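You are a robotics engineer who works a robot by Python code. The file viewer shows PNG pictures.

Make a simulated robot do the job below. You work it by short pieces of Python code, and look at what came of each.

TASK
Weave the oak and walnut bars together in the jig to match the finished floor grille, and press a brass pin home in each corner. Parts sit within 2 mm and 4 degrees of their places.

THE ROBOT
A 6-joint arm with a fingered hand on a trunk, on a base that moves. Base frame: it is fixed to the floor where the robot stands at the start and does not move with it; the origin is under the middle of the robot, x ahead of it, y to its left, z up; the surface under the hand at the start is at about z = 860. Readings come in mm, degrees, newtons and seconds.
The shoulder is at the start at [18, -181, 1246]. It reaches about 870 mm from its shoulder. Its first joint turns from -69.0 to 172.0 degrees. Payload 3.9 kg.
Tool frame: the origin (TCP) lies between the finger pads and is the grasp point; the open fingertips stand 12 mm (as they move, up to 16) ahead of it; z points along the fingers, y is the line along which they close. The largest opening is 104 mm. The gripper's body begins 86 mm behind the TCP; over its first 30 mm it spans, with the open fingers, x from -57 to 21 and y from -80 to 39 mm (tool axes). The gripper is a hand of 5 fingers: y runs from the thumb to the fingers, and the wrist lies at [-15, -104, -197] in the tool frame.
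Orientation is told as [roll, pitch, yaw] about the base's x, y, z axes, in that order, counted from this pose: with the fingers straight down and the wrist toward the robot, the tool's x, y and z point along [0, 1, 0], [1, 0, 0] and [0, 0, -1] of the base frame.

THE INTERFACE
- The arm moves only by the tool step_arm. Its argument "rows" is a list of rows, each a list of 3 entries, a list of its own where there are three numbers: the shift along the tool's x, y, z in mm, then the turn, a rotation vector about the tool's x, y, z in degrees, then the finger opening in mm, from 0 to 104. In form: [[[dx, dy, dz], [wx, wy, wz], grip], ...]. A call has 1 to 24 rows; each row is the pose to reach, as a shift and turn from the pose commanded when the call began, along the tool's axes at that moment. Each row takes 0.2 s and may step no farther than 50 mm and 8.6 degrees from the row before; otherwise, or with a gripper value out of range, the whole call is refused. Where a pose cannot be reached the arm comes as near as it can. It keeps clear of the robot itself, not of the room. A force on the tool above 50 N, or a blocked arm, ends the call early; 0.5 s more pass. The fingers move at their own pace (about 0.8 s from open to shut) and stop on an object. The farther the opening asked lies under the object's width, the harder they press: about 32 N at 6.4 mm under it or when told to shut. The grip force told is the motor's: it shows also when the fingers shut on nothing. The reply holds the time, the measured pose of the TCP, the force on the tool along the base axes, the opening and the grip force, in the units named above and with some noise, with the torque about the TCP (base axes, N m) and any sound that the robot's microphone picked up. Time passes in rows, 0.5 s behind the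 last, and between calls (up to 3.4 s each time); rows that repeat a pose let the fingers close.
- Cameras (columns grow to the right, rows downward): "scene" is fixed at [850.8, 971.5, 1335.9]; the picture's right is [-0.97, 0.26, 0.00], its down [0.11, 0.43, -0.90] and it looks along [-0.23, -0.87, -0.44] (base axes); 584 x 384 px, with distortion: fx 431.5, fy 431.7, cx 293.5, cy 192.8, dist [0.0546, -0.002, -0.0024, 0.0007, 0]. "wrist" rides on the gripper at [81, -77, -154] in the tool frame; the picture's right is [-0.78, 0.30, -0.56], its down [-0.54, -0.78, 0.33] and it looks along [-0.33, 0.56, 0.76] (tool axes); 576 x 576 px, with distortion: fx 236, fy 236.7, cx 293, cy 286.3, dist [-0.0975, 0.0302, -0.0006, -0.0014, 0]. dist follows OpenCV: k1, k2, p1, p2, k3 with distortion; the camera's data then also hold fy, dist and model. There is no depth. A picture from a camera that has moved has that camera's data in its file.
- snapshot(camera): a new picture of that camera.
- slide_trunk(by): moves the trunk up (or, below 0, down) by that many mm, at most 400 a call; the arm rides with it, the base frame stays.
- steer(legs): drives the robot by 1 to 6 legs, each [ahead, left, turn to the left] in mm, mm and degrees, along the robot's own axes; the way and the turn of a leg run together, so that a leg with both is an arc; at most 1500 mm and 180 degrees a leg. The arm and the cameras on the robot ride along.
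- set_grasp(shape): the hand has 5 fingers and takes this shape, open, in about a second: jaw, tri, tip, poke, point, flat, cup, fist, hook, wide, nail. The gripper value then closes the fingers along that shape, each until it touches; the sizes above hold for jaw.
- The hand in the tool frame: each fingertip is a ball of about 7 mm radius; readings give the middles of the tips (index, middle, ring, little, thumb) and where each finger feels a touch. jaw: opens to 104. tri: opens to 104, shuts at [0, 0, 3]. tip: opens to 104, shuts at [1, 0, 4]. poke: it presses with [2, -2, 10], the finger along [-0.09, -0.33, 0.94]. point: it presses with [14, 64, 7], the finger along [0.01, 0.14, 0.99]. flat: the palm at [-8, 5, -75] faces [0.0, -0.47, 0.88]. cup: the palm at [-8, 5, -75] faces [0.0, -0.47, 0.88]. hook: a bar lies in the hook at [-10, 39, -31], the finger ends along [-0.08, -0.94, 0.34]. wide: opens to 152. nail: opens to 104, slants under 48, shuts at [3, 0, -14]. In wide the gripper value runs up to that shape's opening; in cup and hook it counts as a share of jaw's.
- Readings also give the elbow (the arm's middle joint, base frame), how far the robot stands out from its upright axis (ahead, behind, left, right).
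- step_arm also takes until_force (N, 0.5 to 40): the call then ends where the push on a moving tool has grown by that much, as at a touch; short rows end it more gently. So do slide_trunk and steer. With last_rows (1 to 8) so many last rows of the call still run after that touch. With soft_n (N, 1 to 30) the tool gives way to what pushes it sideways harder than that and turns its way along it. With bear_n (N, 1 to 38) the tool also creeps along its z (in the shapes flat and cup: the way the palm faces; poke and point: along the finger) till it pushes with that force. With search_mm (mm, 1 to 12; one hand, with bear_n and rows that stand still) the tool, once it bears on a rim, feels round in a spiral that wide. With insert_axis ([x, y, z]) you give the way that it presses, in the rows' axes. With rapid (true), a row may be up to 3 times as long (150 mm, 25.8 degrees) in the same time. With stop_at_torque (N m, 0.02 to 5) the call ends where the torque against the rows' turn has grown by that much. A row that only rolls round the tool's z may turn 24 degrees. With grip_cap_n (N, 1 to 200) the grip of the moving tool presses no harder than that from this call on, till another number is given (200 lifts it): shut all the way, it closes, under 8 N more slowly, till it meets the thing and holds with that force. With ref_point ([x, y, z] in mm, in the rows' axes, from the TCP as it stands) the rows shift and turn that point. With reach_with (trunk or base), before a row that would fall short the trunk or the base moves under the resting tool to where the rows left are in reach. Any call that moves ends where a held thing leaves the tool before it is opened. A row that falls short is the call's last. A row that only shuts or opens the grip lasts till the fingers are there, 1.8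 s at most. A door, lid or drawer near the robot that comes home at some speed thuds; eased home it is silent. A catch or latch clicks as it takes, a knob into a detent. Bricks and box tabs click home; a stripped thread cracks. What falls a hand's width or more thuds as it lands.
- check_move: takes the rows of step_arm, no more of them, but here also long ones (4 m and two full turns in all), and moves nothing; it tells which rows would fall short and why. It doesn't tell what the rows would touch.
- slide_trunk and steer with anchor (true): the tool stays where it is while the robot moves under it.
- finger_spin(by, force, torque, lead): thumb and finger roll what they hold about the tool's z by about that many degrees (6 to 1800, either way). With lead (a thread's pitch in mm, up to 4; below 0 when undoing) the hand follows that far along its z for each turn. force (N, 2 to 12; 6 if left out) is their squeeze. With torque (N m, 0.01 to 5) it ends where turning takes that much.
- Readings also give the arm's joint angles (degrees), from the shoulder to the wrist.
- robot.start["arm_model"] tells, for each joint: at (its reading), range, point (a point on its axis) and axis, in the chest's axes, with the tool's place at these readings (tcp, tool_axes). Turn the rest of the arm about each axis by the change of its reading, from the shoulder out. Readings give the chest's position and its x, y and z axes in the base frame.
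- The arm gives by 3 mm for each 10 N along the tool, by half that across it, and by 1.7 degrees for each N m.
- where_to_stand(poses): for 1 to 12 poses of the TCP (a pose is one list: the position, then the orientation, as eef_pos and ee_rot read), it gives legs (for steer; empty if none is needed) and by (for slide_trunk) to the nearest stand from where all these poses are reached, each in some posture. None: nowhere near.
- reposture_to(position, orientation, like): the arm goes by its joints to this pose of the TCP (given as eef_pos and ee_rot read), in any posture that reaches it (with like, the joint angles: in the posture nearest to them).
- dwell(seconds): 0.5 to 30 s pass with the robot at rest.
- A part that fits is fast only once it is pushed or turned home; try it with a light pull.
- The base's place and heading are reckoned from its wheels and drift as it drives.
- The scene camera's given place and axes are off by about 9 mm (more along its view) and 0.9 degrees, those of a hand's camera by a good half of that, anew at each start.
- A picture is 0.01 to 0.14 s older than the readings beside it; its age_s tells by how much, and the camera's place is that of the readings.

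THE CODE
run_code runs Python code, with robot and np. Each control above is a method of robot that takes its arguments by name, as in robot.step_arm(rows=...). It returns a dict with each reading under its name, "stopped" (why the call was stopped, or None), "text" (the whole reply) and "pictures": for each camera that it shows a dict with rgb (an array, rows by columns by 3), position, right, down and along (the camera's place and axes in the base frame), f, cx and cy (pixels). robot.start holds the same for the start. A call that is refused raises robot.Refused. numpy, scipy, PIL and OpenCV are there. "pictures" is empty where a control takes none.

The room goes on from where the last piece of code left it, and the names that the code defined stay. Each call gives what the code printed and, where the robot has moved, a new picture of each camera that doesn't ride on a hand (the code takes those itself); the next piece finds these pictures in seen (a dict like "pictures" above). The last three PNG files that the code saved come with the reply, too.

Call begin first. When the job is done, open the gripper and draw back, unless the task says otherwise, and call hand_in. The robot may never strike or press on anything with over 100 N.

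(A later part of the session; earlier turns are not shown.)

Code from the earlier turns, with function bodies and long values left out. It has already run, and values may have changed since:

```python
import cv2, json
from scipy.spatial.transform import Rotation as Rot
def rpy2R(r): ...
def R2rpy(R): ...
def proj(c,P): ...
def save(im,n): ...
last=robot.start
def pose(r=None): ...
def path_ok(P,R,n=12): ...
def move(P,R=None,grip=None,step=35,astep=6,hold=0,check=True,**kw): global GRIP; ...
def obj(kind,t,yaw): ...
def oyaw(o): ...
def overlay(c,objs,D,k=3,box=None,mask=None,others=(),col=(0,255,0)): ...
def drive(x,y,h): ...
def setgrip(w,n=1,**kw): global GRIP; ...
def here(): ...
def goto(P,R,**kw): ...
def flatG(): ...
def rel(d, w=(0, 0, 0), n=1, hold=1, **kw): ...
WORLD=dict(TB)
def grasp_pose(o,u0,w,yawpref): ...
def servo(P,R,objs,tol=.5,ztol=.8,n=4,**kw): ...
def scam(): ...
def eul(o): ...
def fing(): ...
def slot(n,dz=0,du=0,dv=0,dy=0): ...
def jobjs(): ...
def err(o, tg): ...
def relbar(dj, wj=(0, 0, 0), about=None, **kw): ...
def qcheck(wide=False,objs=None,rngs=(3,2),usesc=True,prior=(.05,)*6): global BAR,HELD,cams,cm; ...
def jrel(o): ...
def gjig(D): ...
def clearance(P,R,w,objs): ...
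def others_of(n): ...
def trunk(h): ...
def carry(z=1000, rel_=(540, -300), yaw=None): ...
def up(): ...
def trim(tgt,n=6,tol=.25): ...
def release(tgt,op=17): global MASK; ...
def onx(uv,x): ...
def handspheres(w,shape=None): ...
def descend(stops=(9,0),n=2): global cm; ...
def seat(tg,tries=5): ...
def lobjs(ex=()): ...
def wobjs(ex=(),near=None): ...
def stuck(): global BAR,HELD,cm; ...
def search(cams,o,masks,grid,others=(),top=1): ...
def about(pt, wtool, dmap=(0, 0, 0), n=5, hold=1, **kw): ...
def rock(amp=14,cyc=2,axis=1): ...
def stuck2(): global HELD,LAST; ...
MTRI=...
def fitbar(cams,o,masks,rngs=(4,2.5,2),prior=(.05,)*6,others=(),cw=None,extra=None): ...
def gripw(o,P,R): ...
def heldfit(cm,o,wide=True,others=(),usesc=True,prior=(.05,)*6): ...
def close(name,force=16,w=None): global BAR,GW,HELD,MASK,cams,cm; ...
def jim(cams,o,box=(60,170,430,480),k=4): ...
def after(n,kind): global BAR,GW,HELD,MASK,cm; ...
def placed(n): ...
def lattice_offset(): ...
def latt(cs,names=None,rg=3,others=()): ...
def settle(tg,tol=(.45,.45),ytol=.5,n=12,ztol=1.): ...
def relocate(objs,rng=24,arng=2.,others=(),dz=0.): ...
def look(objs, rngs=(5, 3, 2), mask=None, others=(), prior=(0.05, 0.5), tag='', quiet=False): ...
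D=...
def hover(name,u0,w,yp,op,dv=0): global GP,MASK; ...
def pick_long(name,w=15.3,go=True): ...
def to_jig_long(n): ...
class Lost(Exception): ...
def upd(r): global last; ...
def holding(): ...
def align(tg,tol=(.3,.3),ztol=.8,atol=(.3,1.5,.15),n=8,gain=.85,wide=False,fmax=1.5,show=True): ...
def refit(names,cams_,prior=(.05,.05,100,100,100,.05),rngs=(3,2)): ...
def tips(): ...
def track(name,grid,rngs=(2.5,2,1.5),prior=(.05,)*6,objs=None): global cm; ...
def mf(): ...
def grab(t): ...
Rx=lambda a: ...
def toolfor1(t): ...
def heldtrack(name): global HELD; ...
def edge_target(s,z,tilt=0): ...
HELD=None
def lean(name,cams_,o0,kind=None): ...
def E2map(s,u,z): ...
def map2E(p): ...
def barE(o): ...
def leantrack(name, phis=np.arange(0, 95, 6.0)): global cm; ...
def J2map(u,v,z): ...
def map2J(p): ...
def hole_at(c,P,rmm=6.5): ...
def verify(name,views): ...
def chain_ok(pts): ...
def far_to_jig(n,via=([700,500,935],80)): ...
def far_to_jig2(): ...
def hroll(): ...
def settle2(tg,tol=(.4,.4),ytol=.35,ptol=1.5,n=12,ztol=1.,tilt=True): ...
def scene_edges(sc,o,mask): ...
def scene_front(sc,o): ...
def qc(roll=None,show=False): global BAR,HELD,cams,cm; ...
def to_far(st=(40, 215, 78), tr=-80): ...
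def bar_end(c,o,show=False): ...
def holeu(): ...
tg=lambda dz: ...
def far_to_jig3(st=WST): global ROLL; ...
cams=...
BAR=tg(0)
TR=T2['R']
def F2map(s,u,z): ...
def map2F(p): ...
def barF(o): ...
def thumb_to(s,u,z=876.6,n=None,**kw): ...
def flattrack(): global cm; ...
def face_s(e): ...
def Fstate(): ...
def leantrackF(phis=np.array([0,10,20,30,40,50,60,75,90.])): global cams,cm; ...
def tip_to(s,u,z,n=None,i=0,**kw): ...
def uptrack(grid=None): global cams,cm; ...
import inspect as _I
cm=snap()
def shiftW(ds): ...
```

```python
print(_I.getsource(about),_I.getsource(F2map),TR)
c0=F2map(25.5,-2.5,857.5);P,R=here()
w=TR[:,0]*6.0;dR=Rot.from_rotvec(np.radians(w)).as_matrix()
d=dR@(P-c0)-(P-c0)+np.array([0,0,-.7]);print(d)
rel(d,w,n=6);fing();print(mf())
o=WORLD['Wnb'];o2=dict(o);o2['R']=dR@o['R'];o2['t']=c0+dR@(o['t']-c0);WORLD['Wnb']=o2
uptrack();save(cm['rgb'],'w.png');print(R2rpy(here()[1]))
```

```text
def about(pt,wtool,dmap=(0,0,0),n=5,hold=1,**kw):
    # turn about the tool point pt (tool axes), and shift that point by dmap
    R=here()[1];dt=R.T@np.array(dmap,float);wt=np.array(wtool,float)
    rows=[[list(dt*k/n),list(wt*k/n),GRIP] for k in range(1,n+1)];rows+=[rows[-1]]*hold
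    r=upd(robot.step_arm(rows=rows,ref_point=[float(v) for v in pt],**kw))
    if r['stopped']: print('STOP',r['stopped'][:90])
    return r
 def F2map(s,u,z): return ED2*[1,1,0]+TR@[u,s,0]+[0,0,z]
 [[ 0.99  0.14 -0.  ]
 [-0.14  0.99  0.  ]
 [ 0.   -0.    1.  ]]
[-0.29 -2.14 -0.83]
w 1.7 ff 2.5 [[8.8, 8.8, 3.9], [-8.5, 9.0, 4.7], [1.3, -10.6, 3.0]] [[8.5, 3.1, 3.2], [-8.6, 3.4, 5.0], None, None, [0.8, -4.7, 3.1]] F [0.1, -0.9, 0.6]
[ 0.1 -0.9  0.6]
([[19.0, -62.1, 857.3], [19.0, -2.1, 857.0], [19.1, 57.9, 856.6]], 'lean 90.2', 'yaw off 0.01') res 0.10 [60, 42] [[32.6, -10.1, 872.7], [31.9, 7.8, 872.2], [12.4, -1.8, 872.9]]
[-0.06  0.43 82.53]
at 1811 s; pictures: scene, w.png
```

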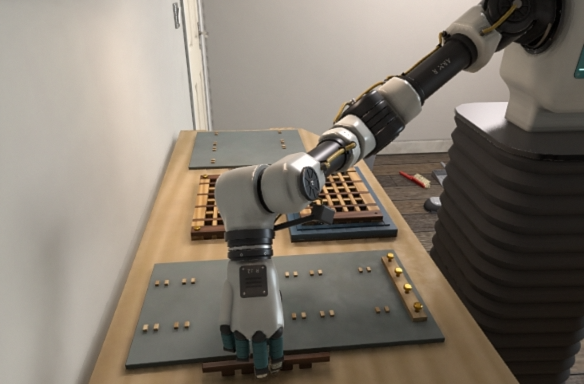

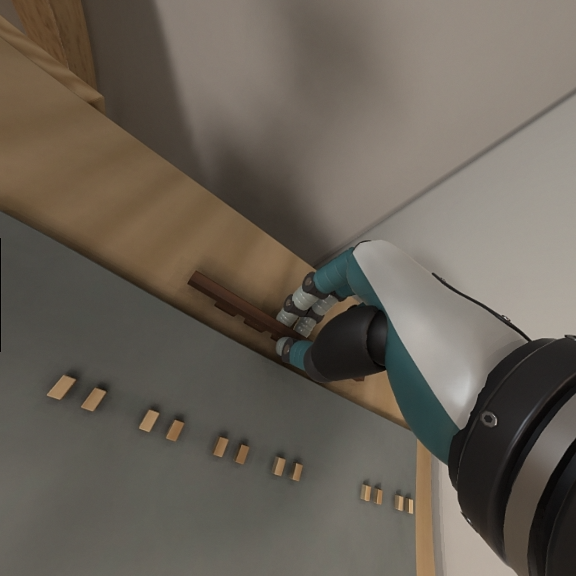

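```python
setgrip(16,2);fing();MASK=MTRI
uptrack()
o=WORLD['Wnb'];WORLD['Wnb']=obj('Wn',[*o['t'][:2],856.9],oyaw(o));o=WORLD['Wnb'];print(o['t'],eul(o))
P,R=grasp_pose(o,0,14,80);print(P,R2rpy(R),here()[0])
cm=servo(P,R,wobjs(['Wnb']),others=[o]);fing();print(map2F(tips()[[0,1,4]]).round(1).tolist());save(cm['rgb'],'w.png')
```

```text
w 16.0 ff 0.1 [[7.6, 14.4, 3.8], [-8.8, 16.3, 4.3], [-0.1, -15.4, 2.9]] None F [-0.6, 0.1, -0.1]
([[18.8, -62.1, 857.4], [18.9, -2.1, 857.0], [18.9, 57.9, 856.6]], 'lean 90.0', 'yaw off 0.03') res 0.10 [55, 43] [[37.9, -8.3, 872.6], [39.9, 8.1, 872.1], [8.2, -0.5, 873.5]]
[767.89 574.71 856.9 ] [ 0.    0.   -7.75]
[767.89 574.71 874.5 ] [ 0.    0.   82.25] [769.39 575.28 876.41]
servo 4 left [-0.75  0.06 -0.38] [ 0.08 -0.23  0.18]
w 16.0 ff 0.0 [[7.6, 14.4, 3.8], [-8.8, 16.3, 4.3], [0.4, -16.5, 3.2]] [None, None, None, None, [4.2, -21.9, 8.0]] F [-0.4, 1.2, 1.0]
[[37.3, -8.9, 871.1], [39.1, 7.5, 870.5], [6.3, -1.8, 871.7]]
at 1818 s; pictures: scene, w.png
```

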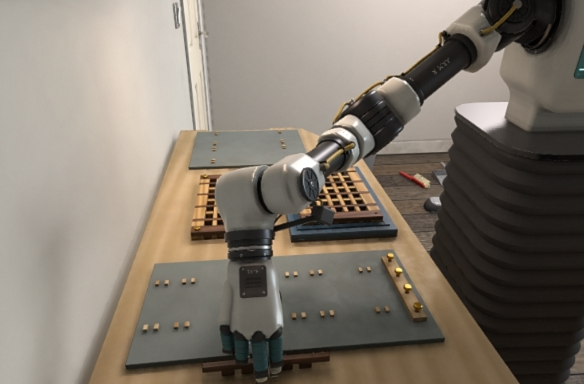

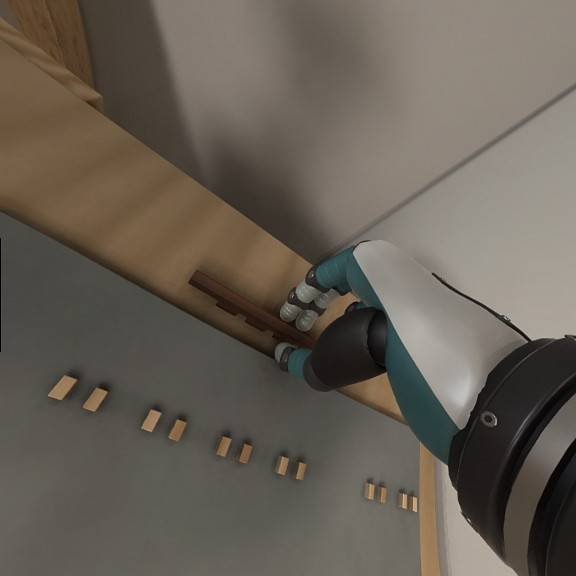

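```python
close('Wnb',16)
rel([0,0,6],n=6);fing();print(holding(),mf())
rel([0,0,24],n=6);fing();print(holding())
qcheck(True,objs=wobjs());print(HELD['t'],eul(HELD),hroll());save(cm['rgb'],'w.png')
```

```text
w 2.7 ff 3.3 [[7.8, 8.3, 4.9], [-9.4, 8.1, 3.7], [0.7, -10.4, 3.5]] [[8.3, 3.3, 4.9], [-8.7, 2.2, 4.3], None, None, [-0.2, -5.1, 2.9]] F [0.2, 0.0, -0.7]
w 2.0 ff 16.3 [[9.2, 6.9, 3.6], [-8.0, 8.6, 4.3], [0.1, -10.0, 2.6]] [[9.3, 2.8, 3.7], [-8.3, 3.1, 3.6], None, None, [0.7, -5.1, 2.3]] F [-0.1, -0.5, 0.4]
bar [766.92 573.16 857.5 ] [-2.68  1.41 -6.86] res 0.11 [57, 43] sd [0.07 0.08 0.1  0.29 0.1  0.08] w 13.3
was [767.89 574.71 856.9 ] [ 0.    0.   -7.75] held [ 1.69 -1.31 16.87] [177.45  -1.21 178.94]
w 2.0 ff 16.1 [[9.2, 6.9, 3.6], [-8.0, 8.6, 4.3], [0.1, -10.0, 2.6]] [[9.0, 2.9, 4.4], [-8.2, 2.8, 4.4], None, None, [1.2, -4.8, 3.2]] F [0.9, 0.1, -0.7]
True [ 0.9  0.1 -0.7]
w 2.0 ff 15.9 [[9.2, 6.9, 3.6], [-8.0, 8.6, 4.3], [0.1, -10.0, 2.6]] [[8.8, 2.9, 4.1], [-7.8, 2.9, 4.0], None, None, [0.9, -4.8, 3.7]] F [1.1, 0.7, -0.7]
True
[ 1.87 -1.   17.16] [176.14  -1.6  178.23] 3.8634408301452443
at 1825 s; pictures: scene, w.png
```

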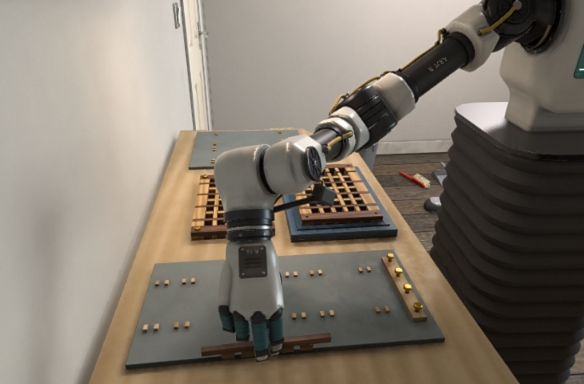

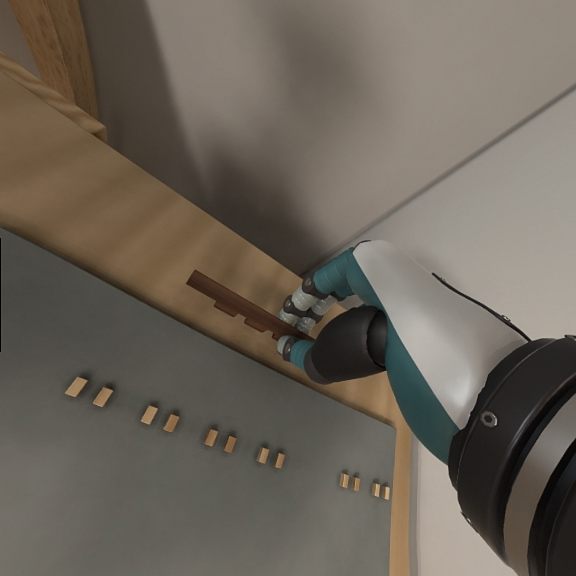

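```python
ROLL=hroll();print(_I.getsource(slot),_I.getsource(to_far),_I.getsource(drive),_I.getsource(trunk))
P0,R0=here();print(P0,chain_ok([(P0,R0),(np.array([750,580,935]),75),(np.array([735,585,935]),68)]))
n='Wn0';du,dv=.17,-.38;tg=lambda dz:slot(n,dz,du,dv)
print(tg(0)['t'],eul(tg(0)),map2J(tg(0)['t']),[ (k,jrel(WORLD[k])) for k in WORLD if k.startswith('@W')])
```

```text
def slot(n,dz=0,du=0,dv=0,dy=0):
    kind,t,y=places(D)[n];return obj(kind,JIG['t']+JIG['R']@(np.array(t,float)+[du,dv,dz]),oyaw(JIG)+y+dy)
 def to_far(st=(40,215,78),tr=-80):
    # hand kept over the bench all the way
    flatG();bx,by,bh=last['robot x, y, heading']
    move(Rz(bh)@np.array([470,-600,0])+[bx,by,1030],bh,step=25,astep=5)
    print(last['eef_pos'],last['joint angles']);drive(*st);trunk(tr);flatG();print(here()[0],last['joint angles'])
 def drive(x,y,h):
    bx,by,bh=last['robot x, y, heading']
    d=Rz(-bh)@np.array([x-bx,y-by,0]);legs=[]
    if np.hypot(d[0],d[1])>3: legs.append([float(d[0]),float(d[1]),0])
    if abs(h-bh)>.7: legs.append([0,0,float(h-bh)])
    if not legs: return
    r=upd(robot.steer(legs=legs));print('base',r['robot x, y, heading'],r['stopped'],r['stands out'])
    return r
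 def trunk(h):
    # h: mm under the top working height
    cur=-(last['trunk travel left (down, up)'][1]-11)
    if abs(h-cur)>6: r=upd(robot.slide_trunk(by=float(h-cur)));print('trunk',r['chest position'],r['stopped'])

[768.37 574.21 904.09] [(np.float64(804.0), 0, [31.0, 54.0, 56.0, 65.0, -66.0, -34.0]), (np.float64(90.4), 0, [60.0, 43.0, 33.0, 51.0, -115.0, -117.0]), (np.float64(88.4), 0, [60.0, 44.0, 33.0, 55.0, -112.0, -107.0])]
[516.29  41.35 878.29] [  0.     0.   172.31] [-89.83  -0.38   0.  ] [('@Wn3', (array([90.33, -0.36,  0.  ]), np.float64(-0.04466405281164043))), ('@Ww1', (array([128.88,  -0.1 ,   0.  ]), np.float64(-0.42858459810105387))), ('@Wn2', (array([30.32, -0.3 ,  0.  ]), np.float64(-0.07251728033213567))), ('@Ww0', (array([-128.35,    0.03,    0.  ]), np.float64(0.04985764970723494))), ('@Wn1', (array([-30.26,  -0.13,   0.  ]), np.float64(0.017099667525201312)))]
at 1825 s; pictures: none, as the robot has not moved
```

```python
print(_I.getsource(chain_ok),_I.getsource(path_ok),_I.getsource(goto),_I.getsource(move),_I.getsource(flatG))
print(last['joint angles'],last['eef_pos'],last['ee_rot'])
for P_,y_ in [([768,574,935],82),([750,580,935],82),([735,585,935],82),([768,574,935],70),([735,585,935],60),([768,574,960],82)]:
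    print(P_,y_,chain_ok([(np.array(P_,float),y_)]))
```

```text
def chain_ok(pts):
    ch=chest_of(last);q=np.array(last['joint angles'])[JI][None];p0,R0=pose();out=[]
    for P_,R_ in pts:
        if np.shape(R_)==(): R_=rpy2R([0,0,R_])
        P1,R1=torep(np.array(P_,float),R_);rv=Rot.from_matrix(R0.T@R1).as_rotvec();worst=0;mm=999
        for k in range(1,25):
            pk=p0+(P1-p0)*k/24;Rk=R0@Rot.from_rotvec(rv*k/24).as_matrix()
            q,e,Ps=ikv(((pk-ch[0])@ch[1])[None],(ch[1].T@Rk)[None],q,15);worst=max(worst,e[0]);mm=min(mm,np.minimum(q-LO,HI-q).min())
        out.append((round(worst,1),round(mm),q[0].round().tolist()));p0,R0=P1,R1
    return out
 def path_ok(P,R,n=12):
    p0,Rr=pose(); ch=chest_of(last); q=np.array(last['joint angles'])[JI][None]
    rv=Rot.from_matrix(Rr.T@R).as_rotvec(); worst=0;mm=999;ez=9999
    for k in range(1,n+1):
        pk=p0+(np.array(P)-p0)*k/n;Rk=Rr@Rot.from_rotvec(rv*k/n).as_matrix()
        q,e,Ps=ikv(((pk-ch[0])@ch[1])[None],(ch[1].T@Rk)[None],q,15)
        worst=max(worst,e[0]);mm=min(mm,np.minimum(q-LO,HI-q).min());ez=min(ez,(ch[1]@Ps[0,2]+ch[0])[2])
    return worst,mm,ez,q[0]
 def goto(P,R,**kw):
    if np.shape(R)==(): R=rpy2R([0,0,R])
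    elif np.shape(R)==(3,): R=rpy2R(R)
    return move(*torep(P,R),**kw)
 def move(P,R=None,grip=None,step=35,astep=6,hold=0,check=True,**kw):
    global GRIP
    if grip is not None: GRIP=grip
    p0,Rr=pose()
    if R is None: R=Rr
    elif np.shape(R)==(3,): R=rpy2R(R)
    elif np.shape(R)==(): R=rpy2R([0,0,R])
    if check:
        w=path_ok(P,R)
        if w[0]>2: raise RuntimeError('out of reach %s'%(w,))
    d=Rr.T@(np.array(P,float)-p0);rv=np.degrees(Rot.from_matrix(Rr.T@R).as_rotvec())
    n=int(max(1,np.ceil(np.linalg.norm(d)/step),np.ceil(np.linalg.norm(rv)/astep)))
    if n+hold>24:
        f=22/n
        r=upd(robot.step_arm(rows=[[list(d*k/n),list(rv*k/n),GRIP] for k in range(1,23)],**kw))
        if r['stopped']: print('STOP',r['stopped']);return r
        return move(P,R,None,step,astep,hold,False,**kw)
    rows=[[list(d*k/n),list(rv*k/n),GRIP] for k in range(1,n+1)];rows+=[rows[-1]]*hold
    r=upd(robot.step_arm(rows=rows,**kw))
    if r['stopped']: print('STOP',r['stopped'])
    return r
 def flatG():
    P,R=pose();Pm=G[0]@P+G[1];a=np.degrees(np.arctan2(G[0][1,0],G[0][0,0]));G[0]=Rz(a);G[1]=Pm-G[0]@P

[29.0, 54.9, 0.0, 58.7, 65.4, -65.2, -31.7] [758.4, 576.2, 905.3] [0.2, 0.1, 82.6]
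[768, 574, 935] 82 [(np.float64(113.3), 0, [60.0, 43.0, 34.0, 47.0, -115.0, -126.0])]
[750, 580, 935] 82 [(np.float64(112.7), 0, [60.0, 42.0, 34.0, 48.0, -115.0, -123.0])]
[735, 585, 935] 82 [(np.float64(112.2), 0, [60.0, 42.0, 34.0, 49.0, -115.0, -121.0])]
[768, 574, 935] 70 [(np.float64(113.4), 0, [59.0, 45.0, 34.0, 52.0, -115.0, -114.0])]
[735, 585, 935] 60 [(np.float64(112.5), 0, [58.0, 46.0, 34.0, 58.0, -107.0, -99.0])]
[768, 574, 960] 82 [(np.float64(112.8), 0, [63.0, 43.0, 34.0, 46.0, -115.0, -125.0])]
at 1825 s; pictures: none, as the robot has not moved
```

```python
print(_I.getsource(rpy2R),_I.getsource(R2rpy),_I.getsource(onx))
R0=np.array([[0,1,0],[1,0,0],[0,0,-1.]])
print(pose()[0],R2rpy(pose()[1]),last['ee_rot'],here()[0],R2rpy(here()[1]))
print(chain_ok([here(),(np.array([750,580,935]),75),(np.array([735,585,935]),68)]))
GLOB=sorted({x for k,v in list(globals().items()) if callable(v) and hasattr(v,'__code__') and v.__globals__ is globals() for x in v.__code__.co_names if x in globals() and not callable(globals()[x])})
print(GLOB)
```

```text
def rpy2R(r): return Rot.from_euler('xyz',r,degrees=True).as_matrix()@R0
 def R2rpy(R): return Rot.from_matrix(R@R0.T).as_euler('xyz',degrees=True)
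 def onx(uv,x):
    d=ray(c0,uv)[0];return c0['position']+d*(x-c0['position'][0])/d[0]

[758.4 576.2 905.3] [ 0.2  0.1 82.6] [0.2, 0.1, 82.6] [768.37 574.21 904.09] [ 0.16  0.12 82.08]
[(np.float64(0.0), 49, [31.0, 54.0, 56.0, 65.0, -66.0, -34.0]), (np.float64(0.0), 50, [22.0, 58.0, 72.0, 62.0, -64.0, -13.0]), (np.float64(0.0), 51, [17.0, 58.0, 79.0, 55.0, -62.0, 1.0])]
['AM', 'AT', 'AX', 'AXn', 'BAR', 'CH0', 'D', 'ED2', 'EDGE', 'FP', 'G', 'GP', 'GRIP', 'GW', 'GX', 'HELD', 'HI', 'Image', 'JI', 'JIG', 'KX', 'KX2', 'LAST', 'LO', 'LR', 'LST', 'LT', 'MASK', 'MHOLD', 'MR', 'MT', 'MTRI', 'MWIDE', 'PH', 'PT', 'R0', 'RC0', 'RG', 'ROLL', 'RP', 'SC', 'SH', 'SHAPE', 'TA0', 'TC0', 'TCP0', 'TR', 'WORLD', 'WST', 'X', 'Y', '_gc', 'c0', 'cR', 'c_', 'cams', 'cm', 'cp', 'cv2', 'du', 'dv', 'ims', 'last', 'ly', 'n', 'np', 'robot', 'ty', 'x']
at 1825 s; pictures: none, as the robot has not moved
```

```python
goto([750,580,935],75,step=12,astep=3);goto([735,585,935],68,step=12,astep=3);fing();print(holding())
ok=far_to_jig3();print(ok);save(cm['rgb'],'w.png')
```

```text
w 1.8 ff 16.4 [[7.5, 8.5, 4.0], [-9.1, 6.6, 3.8], [0.1, -10.3, 3.4]] [[8.1, 2.6, 3.7], [-9.8, 1.4, 3.1], None, None, [0.2, -4.4, 2.4]] F [-0.2, -0.2, 0.1]
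True
trunk [40.9, 199.7, 1342.6] None
base [-37.7, -217.0, 66.2] None [526.0, 299.0, 291.0, 670.0]
[710.87 -23.05 961.37] [-0.2   0.1  55.28]
[-1.48 -3.91 80.53] [(np.float64(0.0), 38, [-2.0, 47.0, 106.0, 48.0, -58.0, -4.0]), (np.float64(0.0), 38, [-1.0, 41.0, 101.0, 46.0, -56.0, -9.0])]
relocate [ 1.5 -4.5  0.   0. ] score 4.09 next 3.66
look 897 tool [516.46  37.56 954.72] [-1.43 -3.89 80.47] shift [ 0.2   0.13 -0.18] res 0.19 n 566 
w 1.5 ff 16.0 [[7.7, 7.8, 3.8], [-6.5, 5.9, 3.6], [1.8, -10.9, 2.7]] [[8.3, 2.5, 3.6], [-6.8, 1.3, 2.9], None, None, [1.5, -5.7, 3.1]] F [-0.1, -0.2, 0.6]
end -84.80927792210156 22.424288 22.424288
end -85.25921878293181 49.299637 49.299637
end -84.98385281302059 48.074295 48.074295
end -85.00199649017328 48.59805 48.59805
58 scene res [ 0.14 -0.17  0.01  0.06 -0.01 -0.06 -0.04 -0.04  0.11] mean 1.2603055903337987 sd [0.04 0.11 0.17 0.07 0.12 0.09]
[ 1.47 -0.66 17.99] [ 176.1     1.38 -175.57]
0 err [ 0.38  3.49 -0.57] [ 0.53  0.12 -0.89] F [-0.26  0.34  0.42] res 0.21 held [ 0.75 -0.56] [   1.18 -177.97]
1 err [-1.38  1.18  0.75] [-1.99  0.06 -5.96] F [ 0.18 -0.09 -0.3 ] res 0.13 held [ 0.7  -0.53] [ -1.72 176.54]
2 err [0.52 0.6  0.05] [-1.23 -0.06 -5.65] F [-0.12  0.1  -0.62] res 0.14 held [ 0.78 -0.93] [ -2.18 175.66]
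3 err [ 0.33 -0.95 -0.59] [-0.46 -0.08 -2.97] F [ 0.   -0.37  0.11] res 0.14 held [ 1.45 -0.77] [ -1.73 176.59]
4 err [ 0.33 -0.89  0.22] [-0.13 -0.18 -1.18] F [-0.31  0.45 -0.15] res 0.18 held [ 2.01 -0.77] [ -1.81 177.05]
5 err [ 0.38  0.06 -0.04] [-0.07 -0.12  0.12] F [-0.18 -0.17 -0.27] res 0.21 held [ 1.47 -0.68] [ -1.6  177.56]
True
at 1847 s; pictures: scene, w.png
```

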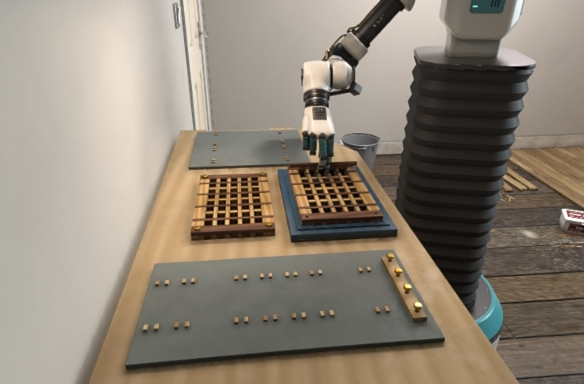

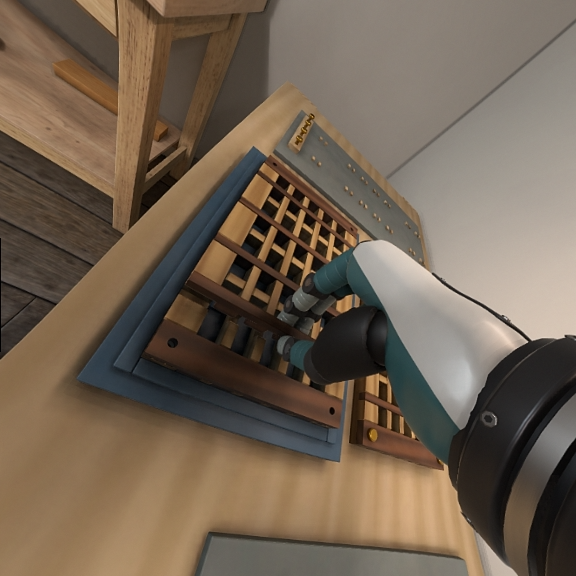

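```python
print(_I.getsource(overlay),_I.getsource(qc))
e=qc(ROLL);print(err(BAR,tg(24)),e,HELD['t'],eul(HELD))
```

```text
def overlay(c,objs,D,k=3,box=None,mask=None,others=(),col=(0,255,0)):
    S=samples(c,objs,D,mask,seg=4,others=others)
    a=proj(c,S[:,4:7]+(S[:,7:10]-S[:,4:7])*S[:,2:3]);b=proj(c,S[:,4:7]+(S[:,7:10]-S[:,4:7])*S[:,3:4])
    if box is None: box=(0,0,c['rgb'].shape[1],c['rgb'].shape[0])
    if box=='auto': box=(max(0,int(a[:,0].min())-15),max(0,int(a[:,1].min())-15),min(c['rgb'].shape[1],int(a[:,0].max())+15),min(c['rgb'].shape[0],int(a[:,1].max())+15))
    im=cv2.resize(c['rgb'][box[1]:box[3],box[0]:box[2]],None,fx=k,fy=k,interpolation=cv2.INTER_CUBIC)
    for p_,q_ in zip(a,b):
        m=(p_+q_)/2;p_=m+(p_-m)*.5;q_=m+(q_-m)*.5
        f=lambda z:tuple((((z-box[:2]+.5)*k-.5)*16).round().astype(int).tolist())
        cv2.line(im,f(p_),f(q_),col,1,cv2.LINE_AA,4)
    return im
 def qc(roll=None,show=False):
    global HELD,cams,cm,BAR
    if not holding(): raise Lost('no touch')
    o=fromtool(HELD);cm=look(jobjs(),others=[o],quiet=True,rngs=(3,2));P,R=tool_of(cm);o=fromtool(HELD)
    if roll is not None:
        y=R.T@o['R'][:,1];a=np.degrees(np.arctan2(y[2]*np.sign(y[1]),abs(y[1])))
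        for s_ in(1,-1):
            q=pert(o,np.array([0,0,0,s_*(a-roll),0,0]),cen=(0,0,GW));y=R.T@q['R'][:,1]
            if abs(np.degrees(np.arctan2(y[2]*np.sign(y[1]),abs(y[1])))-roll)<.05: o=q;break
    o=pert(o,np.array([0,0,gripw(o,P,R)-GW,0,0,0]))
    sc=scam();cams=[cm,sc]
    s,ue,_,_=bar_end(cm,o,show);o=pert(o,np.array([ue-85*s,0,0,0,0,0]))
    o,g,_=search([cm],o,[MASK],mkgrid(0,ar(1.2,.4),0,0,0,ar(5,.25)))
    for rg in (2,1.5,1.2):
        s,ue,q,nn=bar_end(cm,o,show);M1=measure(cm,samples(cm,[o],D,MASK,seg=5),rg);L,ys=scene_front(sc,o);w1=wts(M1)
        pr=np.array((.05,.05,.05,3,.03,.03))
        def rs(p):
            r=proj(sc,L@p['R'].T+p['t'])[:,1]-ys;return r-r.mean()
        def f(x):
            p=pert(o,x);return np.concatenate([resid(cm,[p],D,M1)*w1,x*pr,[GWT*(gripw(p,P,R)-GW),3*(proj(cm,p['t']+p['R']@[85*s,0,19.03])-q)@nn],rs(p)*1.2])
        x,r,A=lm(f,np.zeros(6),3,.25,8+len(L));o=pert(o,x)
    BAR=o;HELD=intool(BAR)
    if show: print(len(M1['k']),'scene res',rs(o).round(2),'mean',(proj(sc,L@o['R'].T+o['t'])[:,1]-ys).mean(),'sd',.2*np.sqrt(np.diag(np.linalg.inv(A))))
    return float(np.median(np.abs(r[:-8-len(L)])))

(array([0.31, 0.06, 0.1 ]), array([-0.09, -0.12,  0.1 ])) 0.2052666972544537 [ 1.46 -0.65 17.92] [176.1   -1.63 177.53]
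at 1848 s; pictures: scene
```

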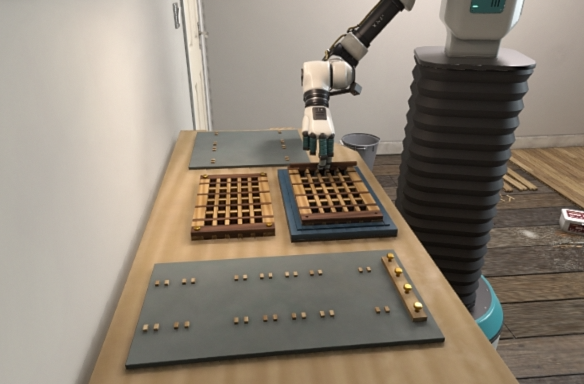

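```python
save(overlay(cm,[BAR],D,5,(165,245,365,385),MASK),'a.png')
save(overlay(cams[1],[BAR],D,8,(280,140,390,200),None),'b.png')
save(cv2.resize(cm['rgb'][245:385,165:365],None,fx=5,fy=5,interpolation=cv2.INTER_CUBIC),'c.png')
```

```text
at 1848 s; pictures: a.png, b.png, c.png
```

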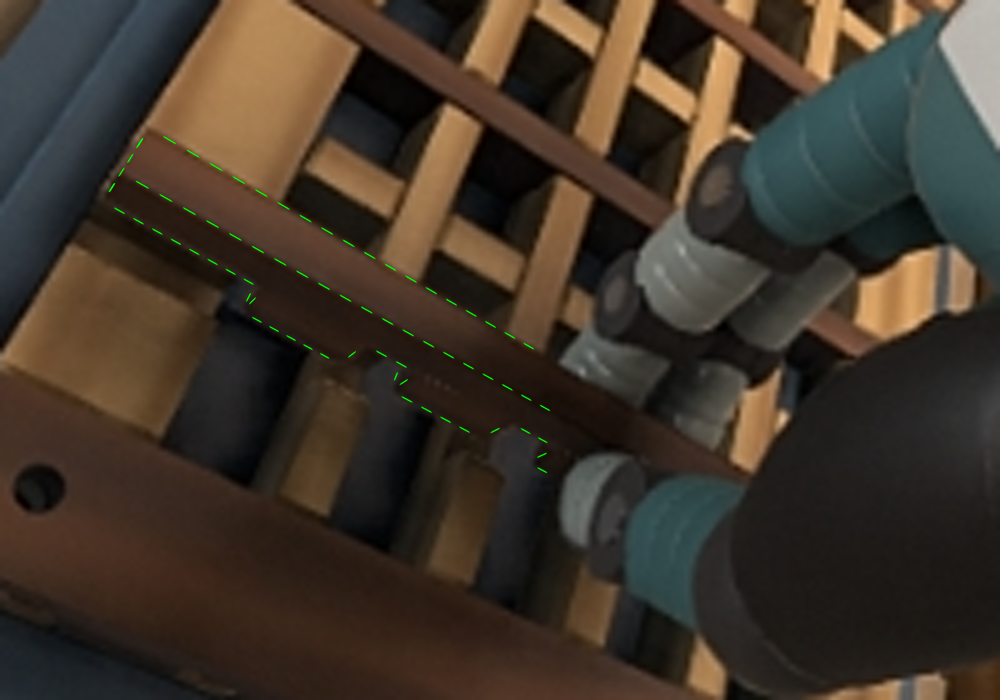

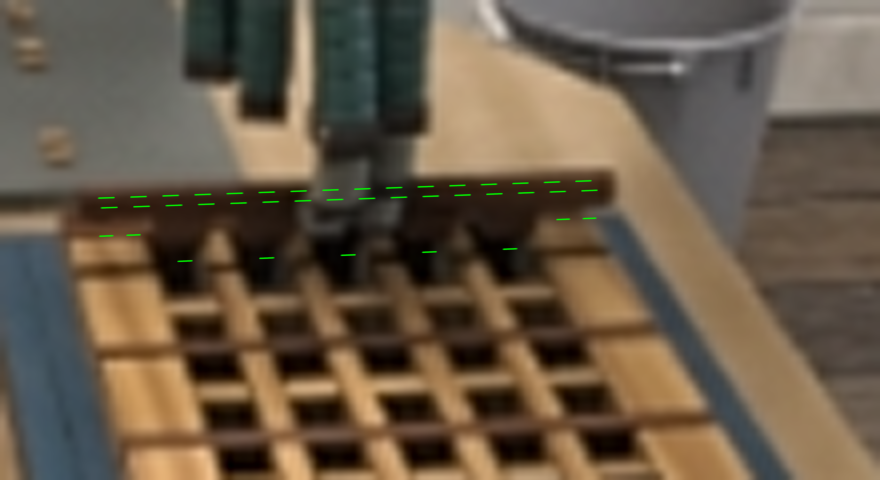

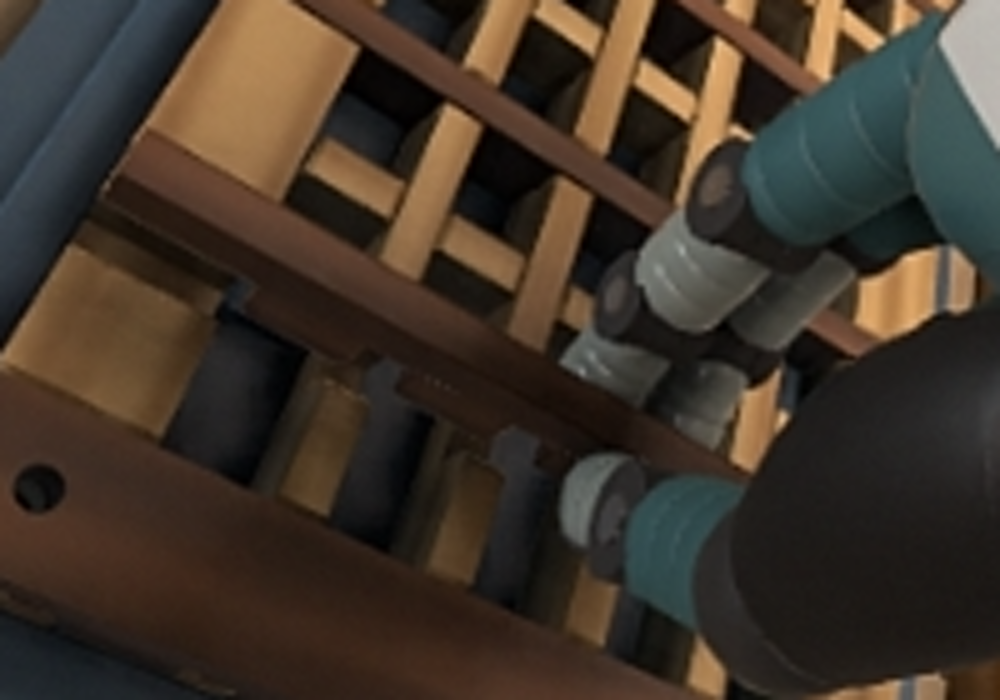

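```python
d,w=err(BAR,tg(15));relbar(d*[.7,.7,1],n=9,until_force=2);print(mf());fing()
ok=settle2(tg(14.7),n=14,ptol=1.);print(ok)
if ok:
    setgrip(18,2);fing();cams=after(n,'Wn')
save(overlay(cm,[BAR],D,5,(165,245,365,385),MASK),'a.png')
```

```text
[ 0.3 -0.4 -0.6]
w 2.3 ff 16.3 [[9.1, 7.3, 4.0], [-9.8, 5.3, 4.4], [0.8, -10.1, 2.1]] [[9.3, 3.0, 3.8], [-9.0, 1.8, 3.3], None, None, [0.3, -6.1, 3.0]] F [0.3, -0.4, -0.6]
0 err [-0.43 -0.11 -0.72] [0.18 0.02 5.16] F [-0.14 -0.19  0.27] res 0.16 held [ 1.86 -0.82] [  -1.09 -177.43]
1 err [-0.76  0.22  0.38] [0.31 0.1  2.04] F [ 0.29 -0.17 -0.21] res 0.13 held [ 1.31 -0.44] [  -1.04 -179.09]
2 err [0.38 0.33 1.01] [0.26 0.09 0.92] F [-0.19  0.07 -0.26] res 0.15 held [ 1.21 -0.53] [  -1.07 -179.21]
3 err [ 0.55 -0.75 -0.8 ] [0.12 0.08 0.31] F [-0.16  0.01 -0.13] res 0.13 held [ 1.64 -0.55] [  -0.94 -179.22]
4 err [-0.63  0.65 -0.27] [-0.19  0.13 -0.38] F [-0.28  0.38 -0.22] res 0.11 held [ 1.31 -0.43] [  -1.29 -179.39]
5 err [-0.04  0.6  -0.51] [-0.26  0.16 -0.35] F [-0.46  0.73  0.02] res 0.13 held [ 1.13 -0.44] [  -1.46 -179.46]
6 err [-0.16  0.51 -0.31] [-0.26  0.17 -0.28] F [-0.26  0.86  1.17] res 0.13 held [ 1.2  -0.38] [  -1.42 -179.88]
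7 err [ 0.24 -0.58  0.22] [ 0.    0.05 -0.88] F [-0.08 -0.11  0.25] res 0.13 held [ 1.16 -0.63] [ -1.11 179.54]
8 err [ 0.08 -0.55  0.91] [-0.13  0.06 -0.4 ] F [ 0.2  -0.1   0.03] res 0.13 held [ 1.18 -0.55] [ -1.17 179.53]
9 err [ 0.17 -0.68  0.64] [0.42 0.06 0.2 ] F [ 0.01  0.29 -0.08] res 0.13 held [ 1.64 -0.62] [ -1.12 179.58]
10 err [-0.47  0.76 -0.53] [ 1.13  0.07 -0.45] F [ 0.06 -0.1  -0.33] res 0.15 held [ 0.34 -1.16] [ -0.43 178.89]
11 err [-0.08  0.67 -0.08] [ 0.87  0.29 -0.05] F [0.13 1.6  0.86] res 0.17 held [-0.06 -0.88] [  0.15 179.22]
12 err [-0.08  0.7  -0.43] [ 0.59  0.33 -0.19] F [ 0.23  0.72 -0.29] res 0.14 held [-0.13 -1.04] [  0.39 179.03]
13 err [ 1.02 -0.61  0.64] [-0.08  0.32 -1.86] F [-0.39 -0.19 -0.13] res 0.15 held [ 0.72 -1.3 ] [ -0.42 177.41]
14 err [0.64 0.29 0.72] [-0.74  0.37 -1.71] F [-0.47 -0.31  0.1 ] res 0.15 held [ 1.06 -1.49] [ -1.16 176.31]
False
at 1865 s; pictures: scene, a.png
```

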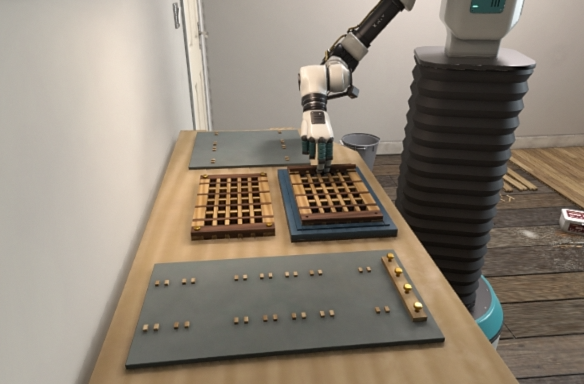

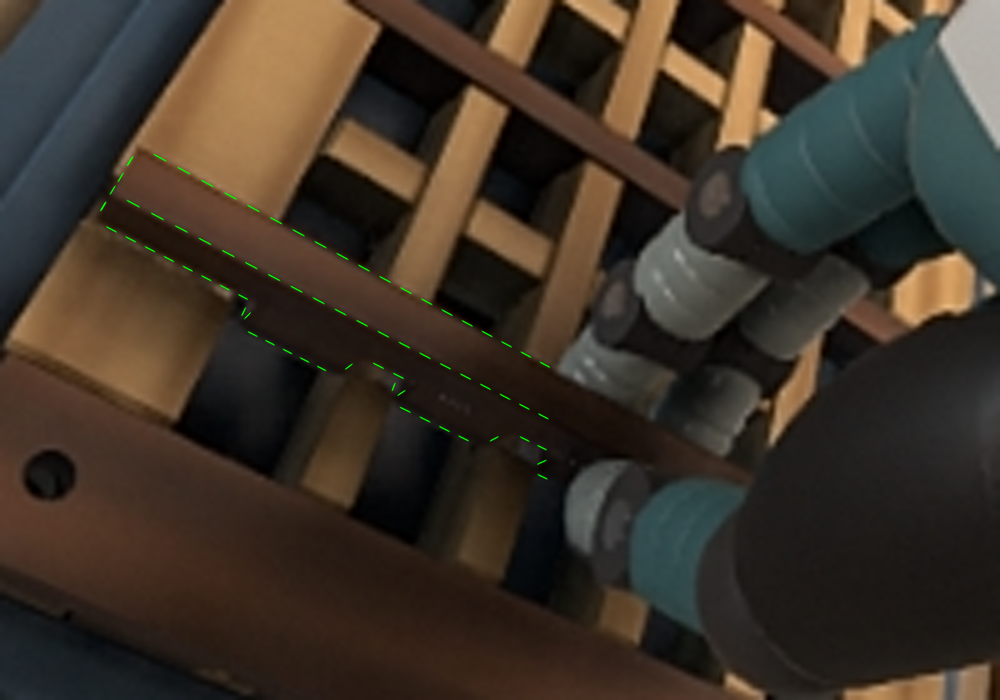

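```python
ok=settle2(tg(14.7),tol=(.4,.7),n=14,ptol=1.);print(ok)
if ok:
    setgrip(18,2);fing();cams=after(n,'Wn')
save(overlay(cm,[BAR],D,5,(165,245,365,385),MASK),'a.png')
```

```text
0 err [0.64 0.32 0.67] [-0.75  0.35 -1.73] F [-0.47 -0.56  0.08] res 0.13 held [ 0.99 -1.5 ] [ -1.15 176.3 ]
1 err [-0.61  0.01 -0.66] [-0.16  0.3  -1.7 ] F [-0.1   0.17 -0.07] res 0.13 held [ 0.81 -1.38] [ -1.01 175.31]
2 err [-0.14 -1.71 -0.11] [-2.29  0.26 -1.32] F [ 0.29  0.11 -0.33] res 0.19 held [ 2.1 -1.6] [ -3.02 174.85]
3 err [-0.12 -0.7   0.16] [-1.03  0.11 -0.47] F [0.43 0.05 0.2 ] res 0.19 held [ 2.2  -1.57] [ -2.97 174.91]
4 err [ 0.95 -0.52  0.58] [-0.62  0.05  0.23] F [ 0.2  -0.32 -0.16] res 0.20 held [ 2.3  -1.62] [ -2.94 175.12]
5 err [-0.07 -0.26  0.07] [-0.12  0.01  0.43] F [0.01 0.01 0.05] res 0.16 held [ 2.46 -1.5 ] [ -2.88 175.32]
6 err [-0.61 -0.29  0.55] [ 0.15 -0.04  1.25] F [-0.05 -0.45 -0.46] res 0.11 held [ 2.5  -1.03] [ -2.45 176.62]
7 err [ 0.58 -0.3   0.08] [-0.13  0.1   0.88] F [0.06 0.28 0.08] res 0.17 held [ 2.57 -1.17] [ -2.68 176.76]
8 err [-0.59 -0.12 -0.46] [-0.05  0.06  0.21] F [-0.13  0.18  0.03] res 0.17 held [ 2.56 -0.97] [ -2.56 176.56]
9 err [-0.57 -0.09 -0.46] [-0.04  0.05  0.21] F [ 0.06 -0.04 -0.07] res 0.17 held [ 2.56 -0.98] [ -2.56 176.57]
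10 err [ 0.13  0.16 -0.15] [-0.24  0.17  0.37] F [-0.67  1.15  0.45] res 0.19 held [ 2.9  -0.97] [ -2.73 176.76]
11 err [-0.06  0.63 -0.74] [-0.26  0.05  0.99] F [-2.39  1.    0.3 ] res 0.12 held [ 2.94 -0.63] [ -3.03 177.95]
12 err [-0.02  0.52  0.92] [0.62 0.05 1.91] F [-2.07  0.2  -0.46] res 0.13 held [ 2.57 -0.43] [ -2.06 179.33]
13 err [-0.57  0.38 -0.81] [-0.58  0.23  0.14] F [-0.6  -0.45 -0.24] res 0.11 held [ 2.85 -0.65] [ -2.72 178.61]
14 err [0.05 0.26 0.3 ] [ 0.34  0.23 -0.11] F [-0.07 -0.06  0.27] res 0.14 held [ 2.49 -0.79] [ -1.92 178.29]
True
w 19.6 ff 0.0 [[8.8, 15.9, 4.5], [-9.4, 15.9, 4.2], [1.2, -16.2, 2.9]] None F [0.2, 0.7, 0.1]
look 936 tool [518.22  40.54 910.74] [-2.13 -4.11 80.72] shift [ 0.04 -0.06 -0.06] res 0.22 n 514 DOUBTFUL
after (array([  4.41,  -1.69, -11.06]), array([ -2.31, -20.88,  -1.83])) 0.11368217877628609 [39, 18]
at 1882 s; pictures: scene, a.png
```

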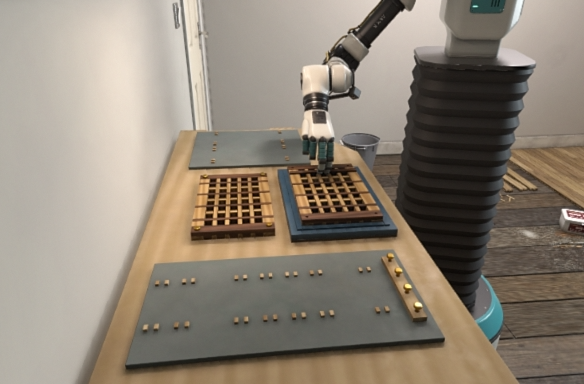

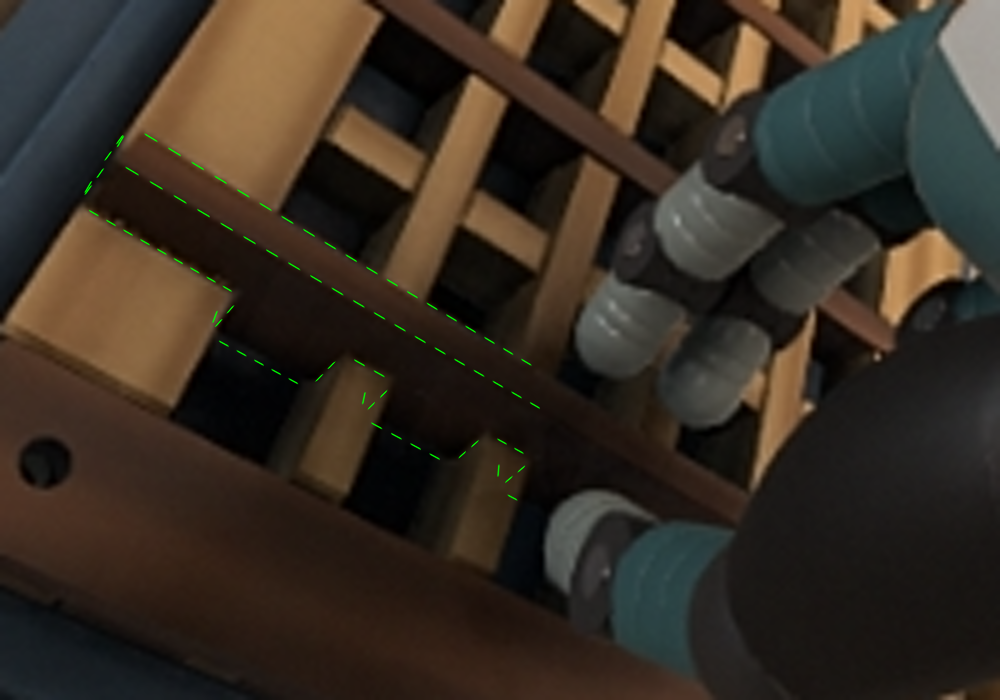

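```python
cm=look(jobjs(),quiet=True,others=[BAR]);sc=scam()
save(cv2.resize((255*(cm['rgb'][245:405,165:365]/255.)**.6).astype(np.uint8),None,fx=5,fy=5,interpolation=cv2.INTER_CUBIC),'c.png')
save(cv2.resize((255*(sc['rgb'][140:200,280:390]/255.)**.7).astype(np.uint8),None,fx=8,fy=8,interpolation=cv2.INTER_CUBIC),'b.png')
print(np.array([map2J(t) for t in tips()[[0,1,4]]]).round(1));print(D)
```

```text
look 937 tool [518.21  40.5  910.72] [-2.14 -4.12 80.73] shift [-0.01 -0.04 -0.02] res 0.22 n 496 DOUBTFUL
[[ -74.     5.8   28.8]
 [ -74.5  -12.4   29.7]
 [-106.3   -0.9   28.3]]
{'L': 280.4838115833188, 'bw': 24.20614916707925, 'bn': 7.891042894160424, 'H': 19.029157740129534, 'e': 24.703131756994356, 'p': 30.0, 'n': 9.122463652012673, 'S': 170.0, 'q': 26.0, 'hd': np.float64(0.4998140747355813), 'JL': 330.87647913596, 'JW': 220.61800995126637, 'Jh': 18.054, 'RL': 282.3770068693278, 'RW': 172.66275194592552, 'Rw': 10.522263056780758, 'Rh': 4.361675682006025, 'Rh2': 4.92857205509947, 'tl': 19.75031628889712, 'tw': 16.34302960085334, 'th': 4.8218039458956605, 'tv': 51.5424517014325, 'tp': 30.0, 'BL': 160.26697011833392, 'BW': 22.14281100830565, 'Bh': 9.441772280100384, 'TL': 339.8242143770568, 'TW': 299.4644872528148}
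at 1883 s; pictures: scene, c.png, b.png
```

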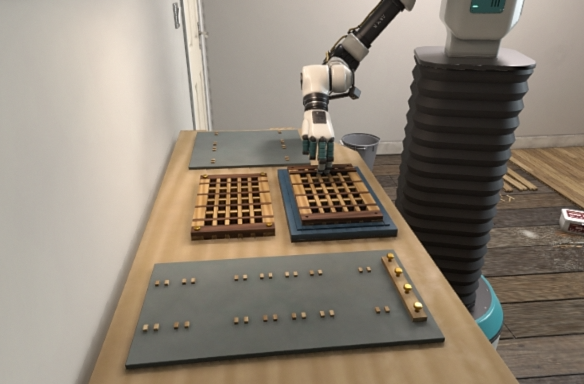

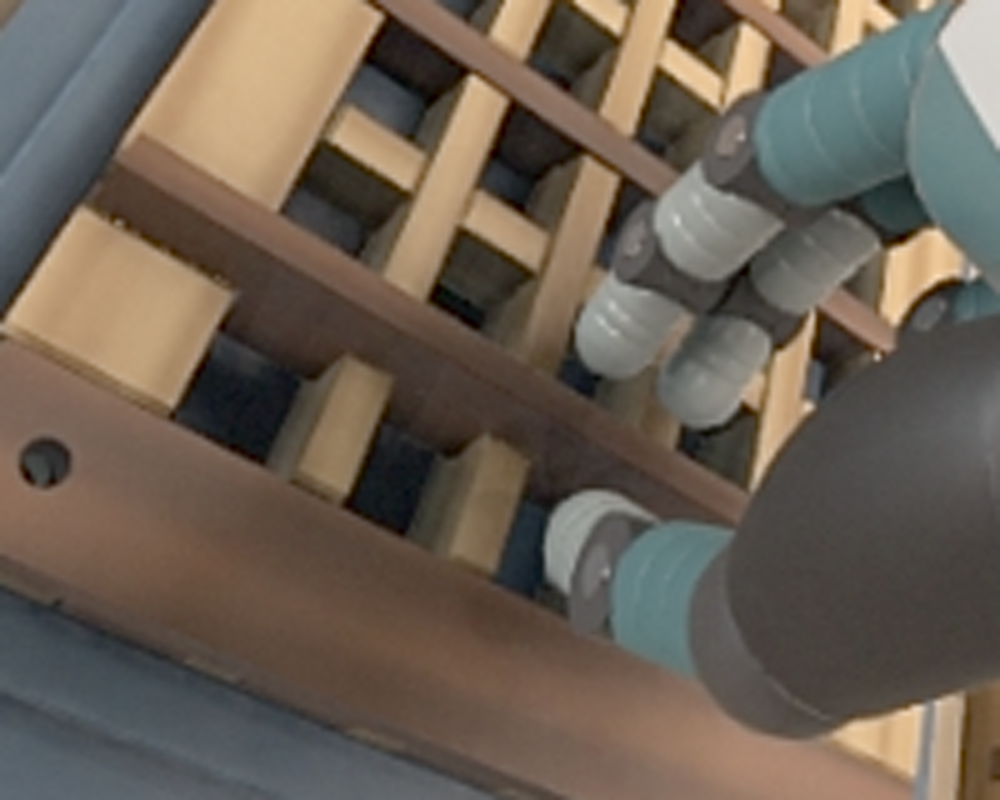

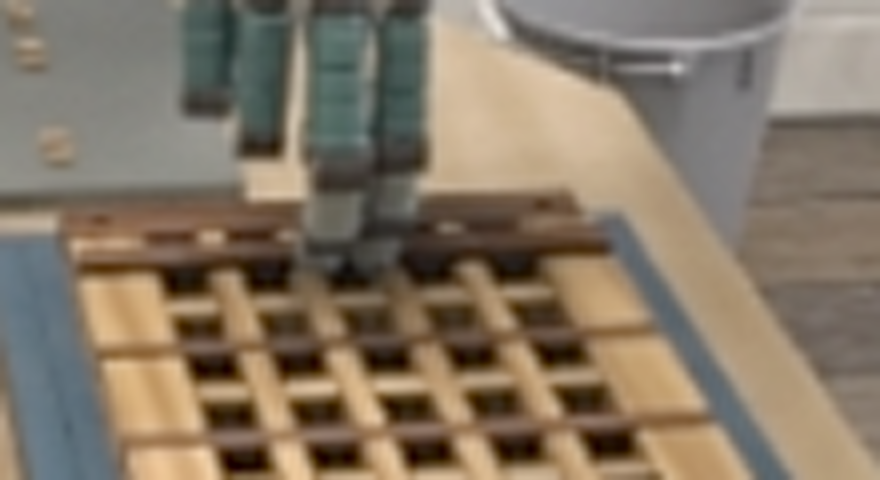

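```python
PREL,RREL=here()
setgrip(24,2);rel([0,0,12],n=4);rel([0,0,28],n=2);flatG()
WORLD['Wnb']=BAR
cs=[]
for P_,y_ in [([520,35,935],82),([570,-10,935],60),([590,70,935],85),([560,20,935],25),([500,60,935],110)]:
    try: goto(P_,y_)
    except RuntimeError: print('skip',P_,y_);continue
    cs.append(look(jobjs(),others=[BAR],rngs=(4,3,2),quiet=True))
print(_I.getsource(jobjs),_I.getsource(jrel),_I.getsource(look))
ims=[]
for c in cs:
    a=proj(c,J2map(-90,0,20)).ravel();x0_,y0_=int(np.clip(a[0]-130,0,316)),int(np.clip(a[1]-100,0,376))
    ims.append(cv2.resize((255*(c['rgb'][y0_:y0_+200,x0_:x0_+260]/255.)**.6).astype(np.uint8),None,fx=3,fy=3,interpolation=cv2.INTER_CUBIC))
save(np.hstack(ims[:2]),'a.png');save(np.hstack(ims[2:4]),'b.png');save(ims[-1],'c.png')
```

```text
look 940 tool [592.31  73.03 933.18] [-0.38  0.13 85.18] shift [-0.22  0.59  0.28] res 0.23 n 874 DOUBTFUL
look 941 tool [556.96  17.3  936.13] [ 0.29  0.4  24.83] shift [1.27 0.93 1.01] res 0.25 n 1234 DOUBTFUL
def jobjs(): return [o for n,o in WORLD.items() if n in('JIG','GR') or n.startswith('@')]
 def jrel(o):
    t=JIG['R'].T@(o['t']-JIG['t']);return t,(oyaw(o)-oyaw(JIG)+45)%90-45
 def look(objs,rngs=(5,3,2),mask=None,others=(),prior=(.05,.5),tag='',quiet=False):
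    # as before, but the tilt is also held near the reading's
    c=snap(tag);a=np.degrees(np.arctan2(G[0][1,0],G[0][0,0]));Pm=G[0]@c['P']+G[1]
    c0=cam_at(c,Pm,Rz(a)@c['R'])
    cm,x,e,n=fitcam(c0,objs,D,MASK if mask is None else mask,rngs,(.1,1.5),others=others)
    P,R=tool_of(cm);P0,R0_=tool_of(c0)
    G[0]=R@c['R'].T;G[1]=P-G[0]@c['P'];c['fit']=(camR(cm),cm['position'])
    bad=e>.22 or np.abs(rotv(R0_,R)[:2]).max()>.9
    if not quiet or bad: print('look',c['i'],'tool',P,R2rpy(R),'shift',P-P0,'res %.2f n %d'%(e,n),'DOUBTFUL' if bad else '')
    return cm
at 1897 s; pictures: scene, a.png, b.png, c.png
```

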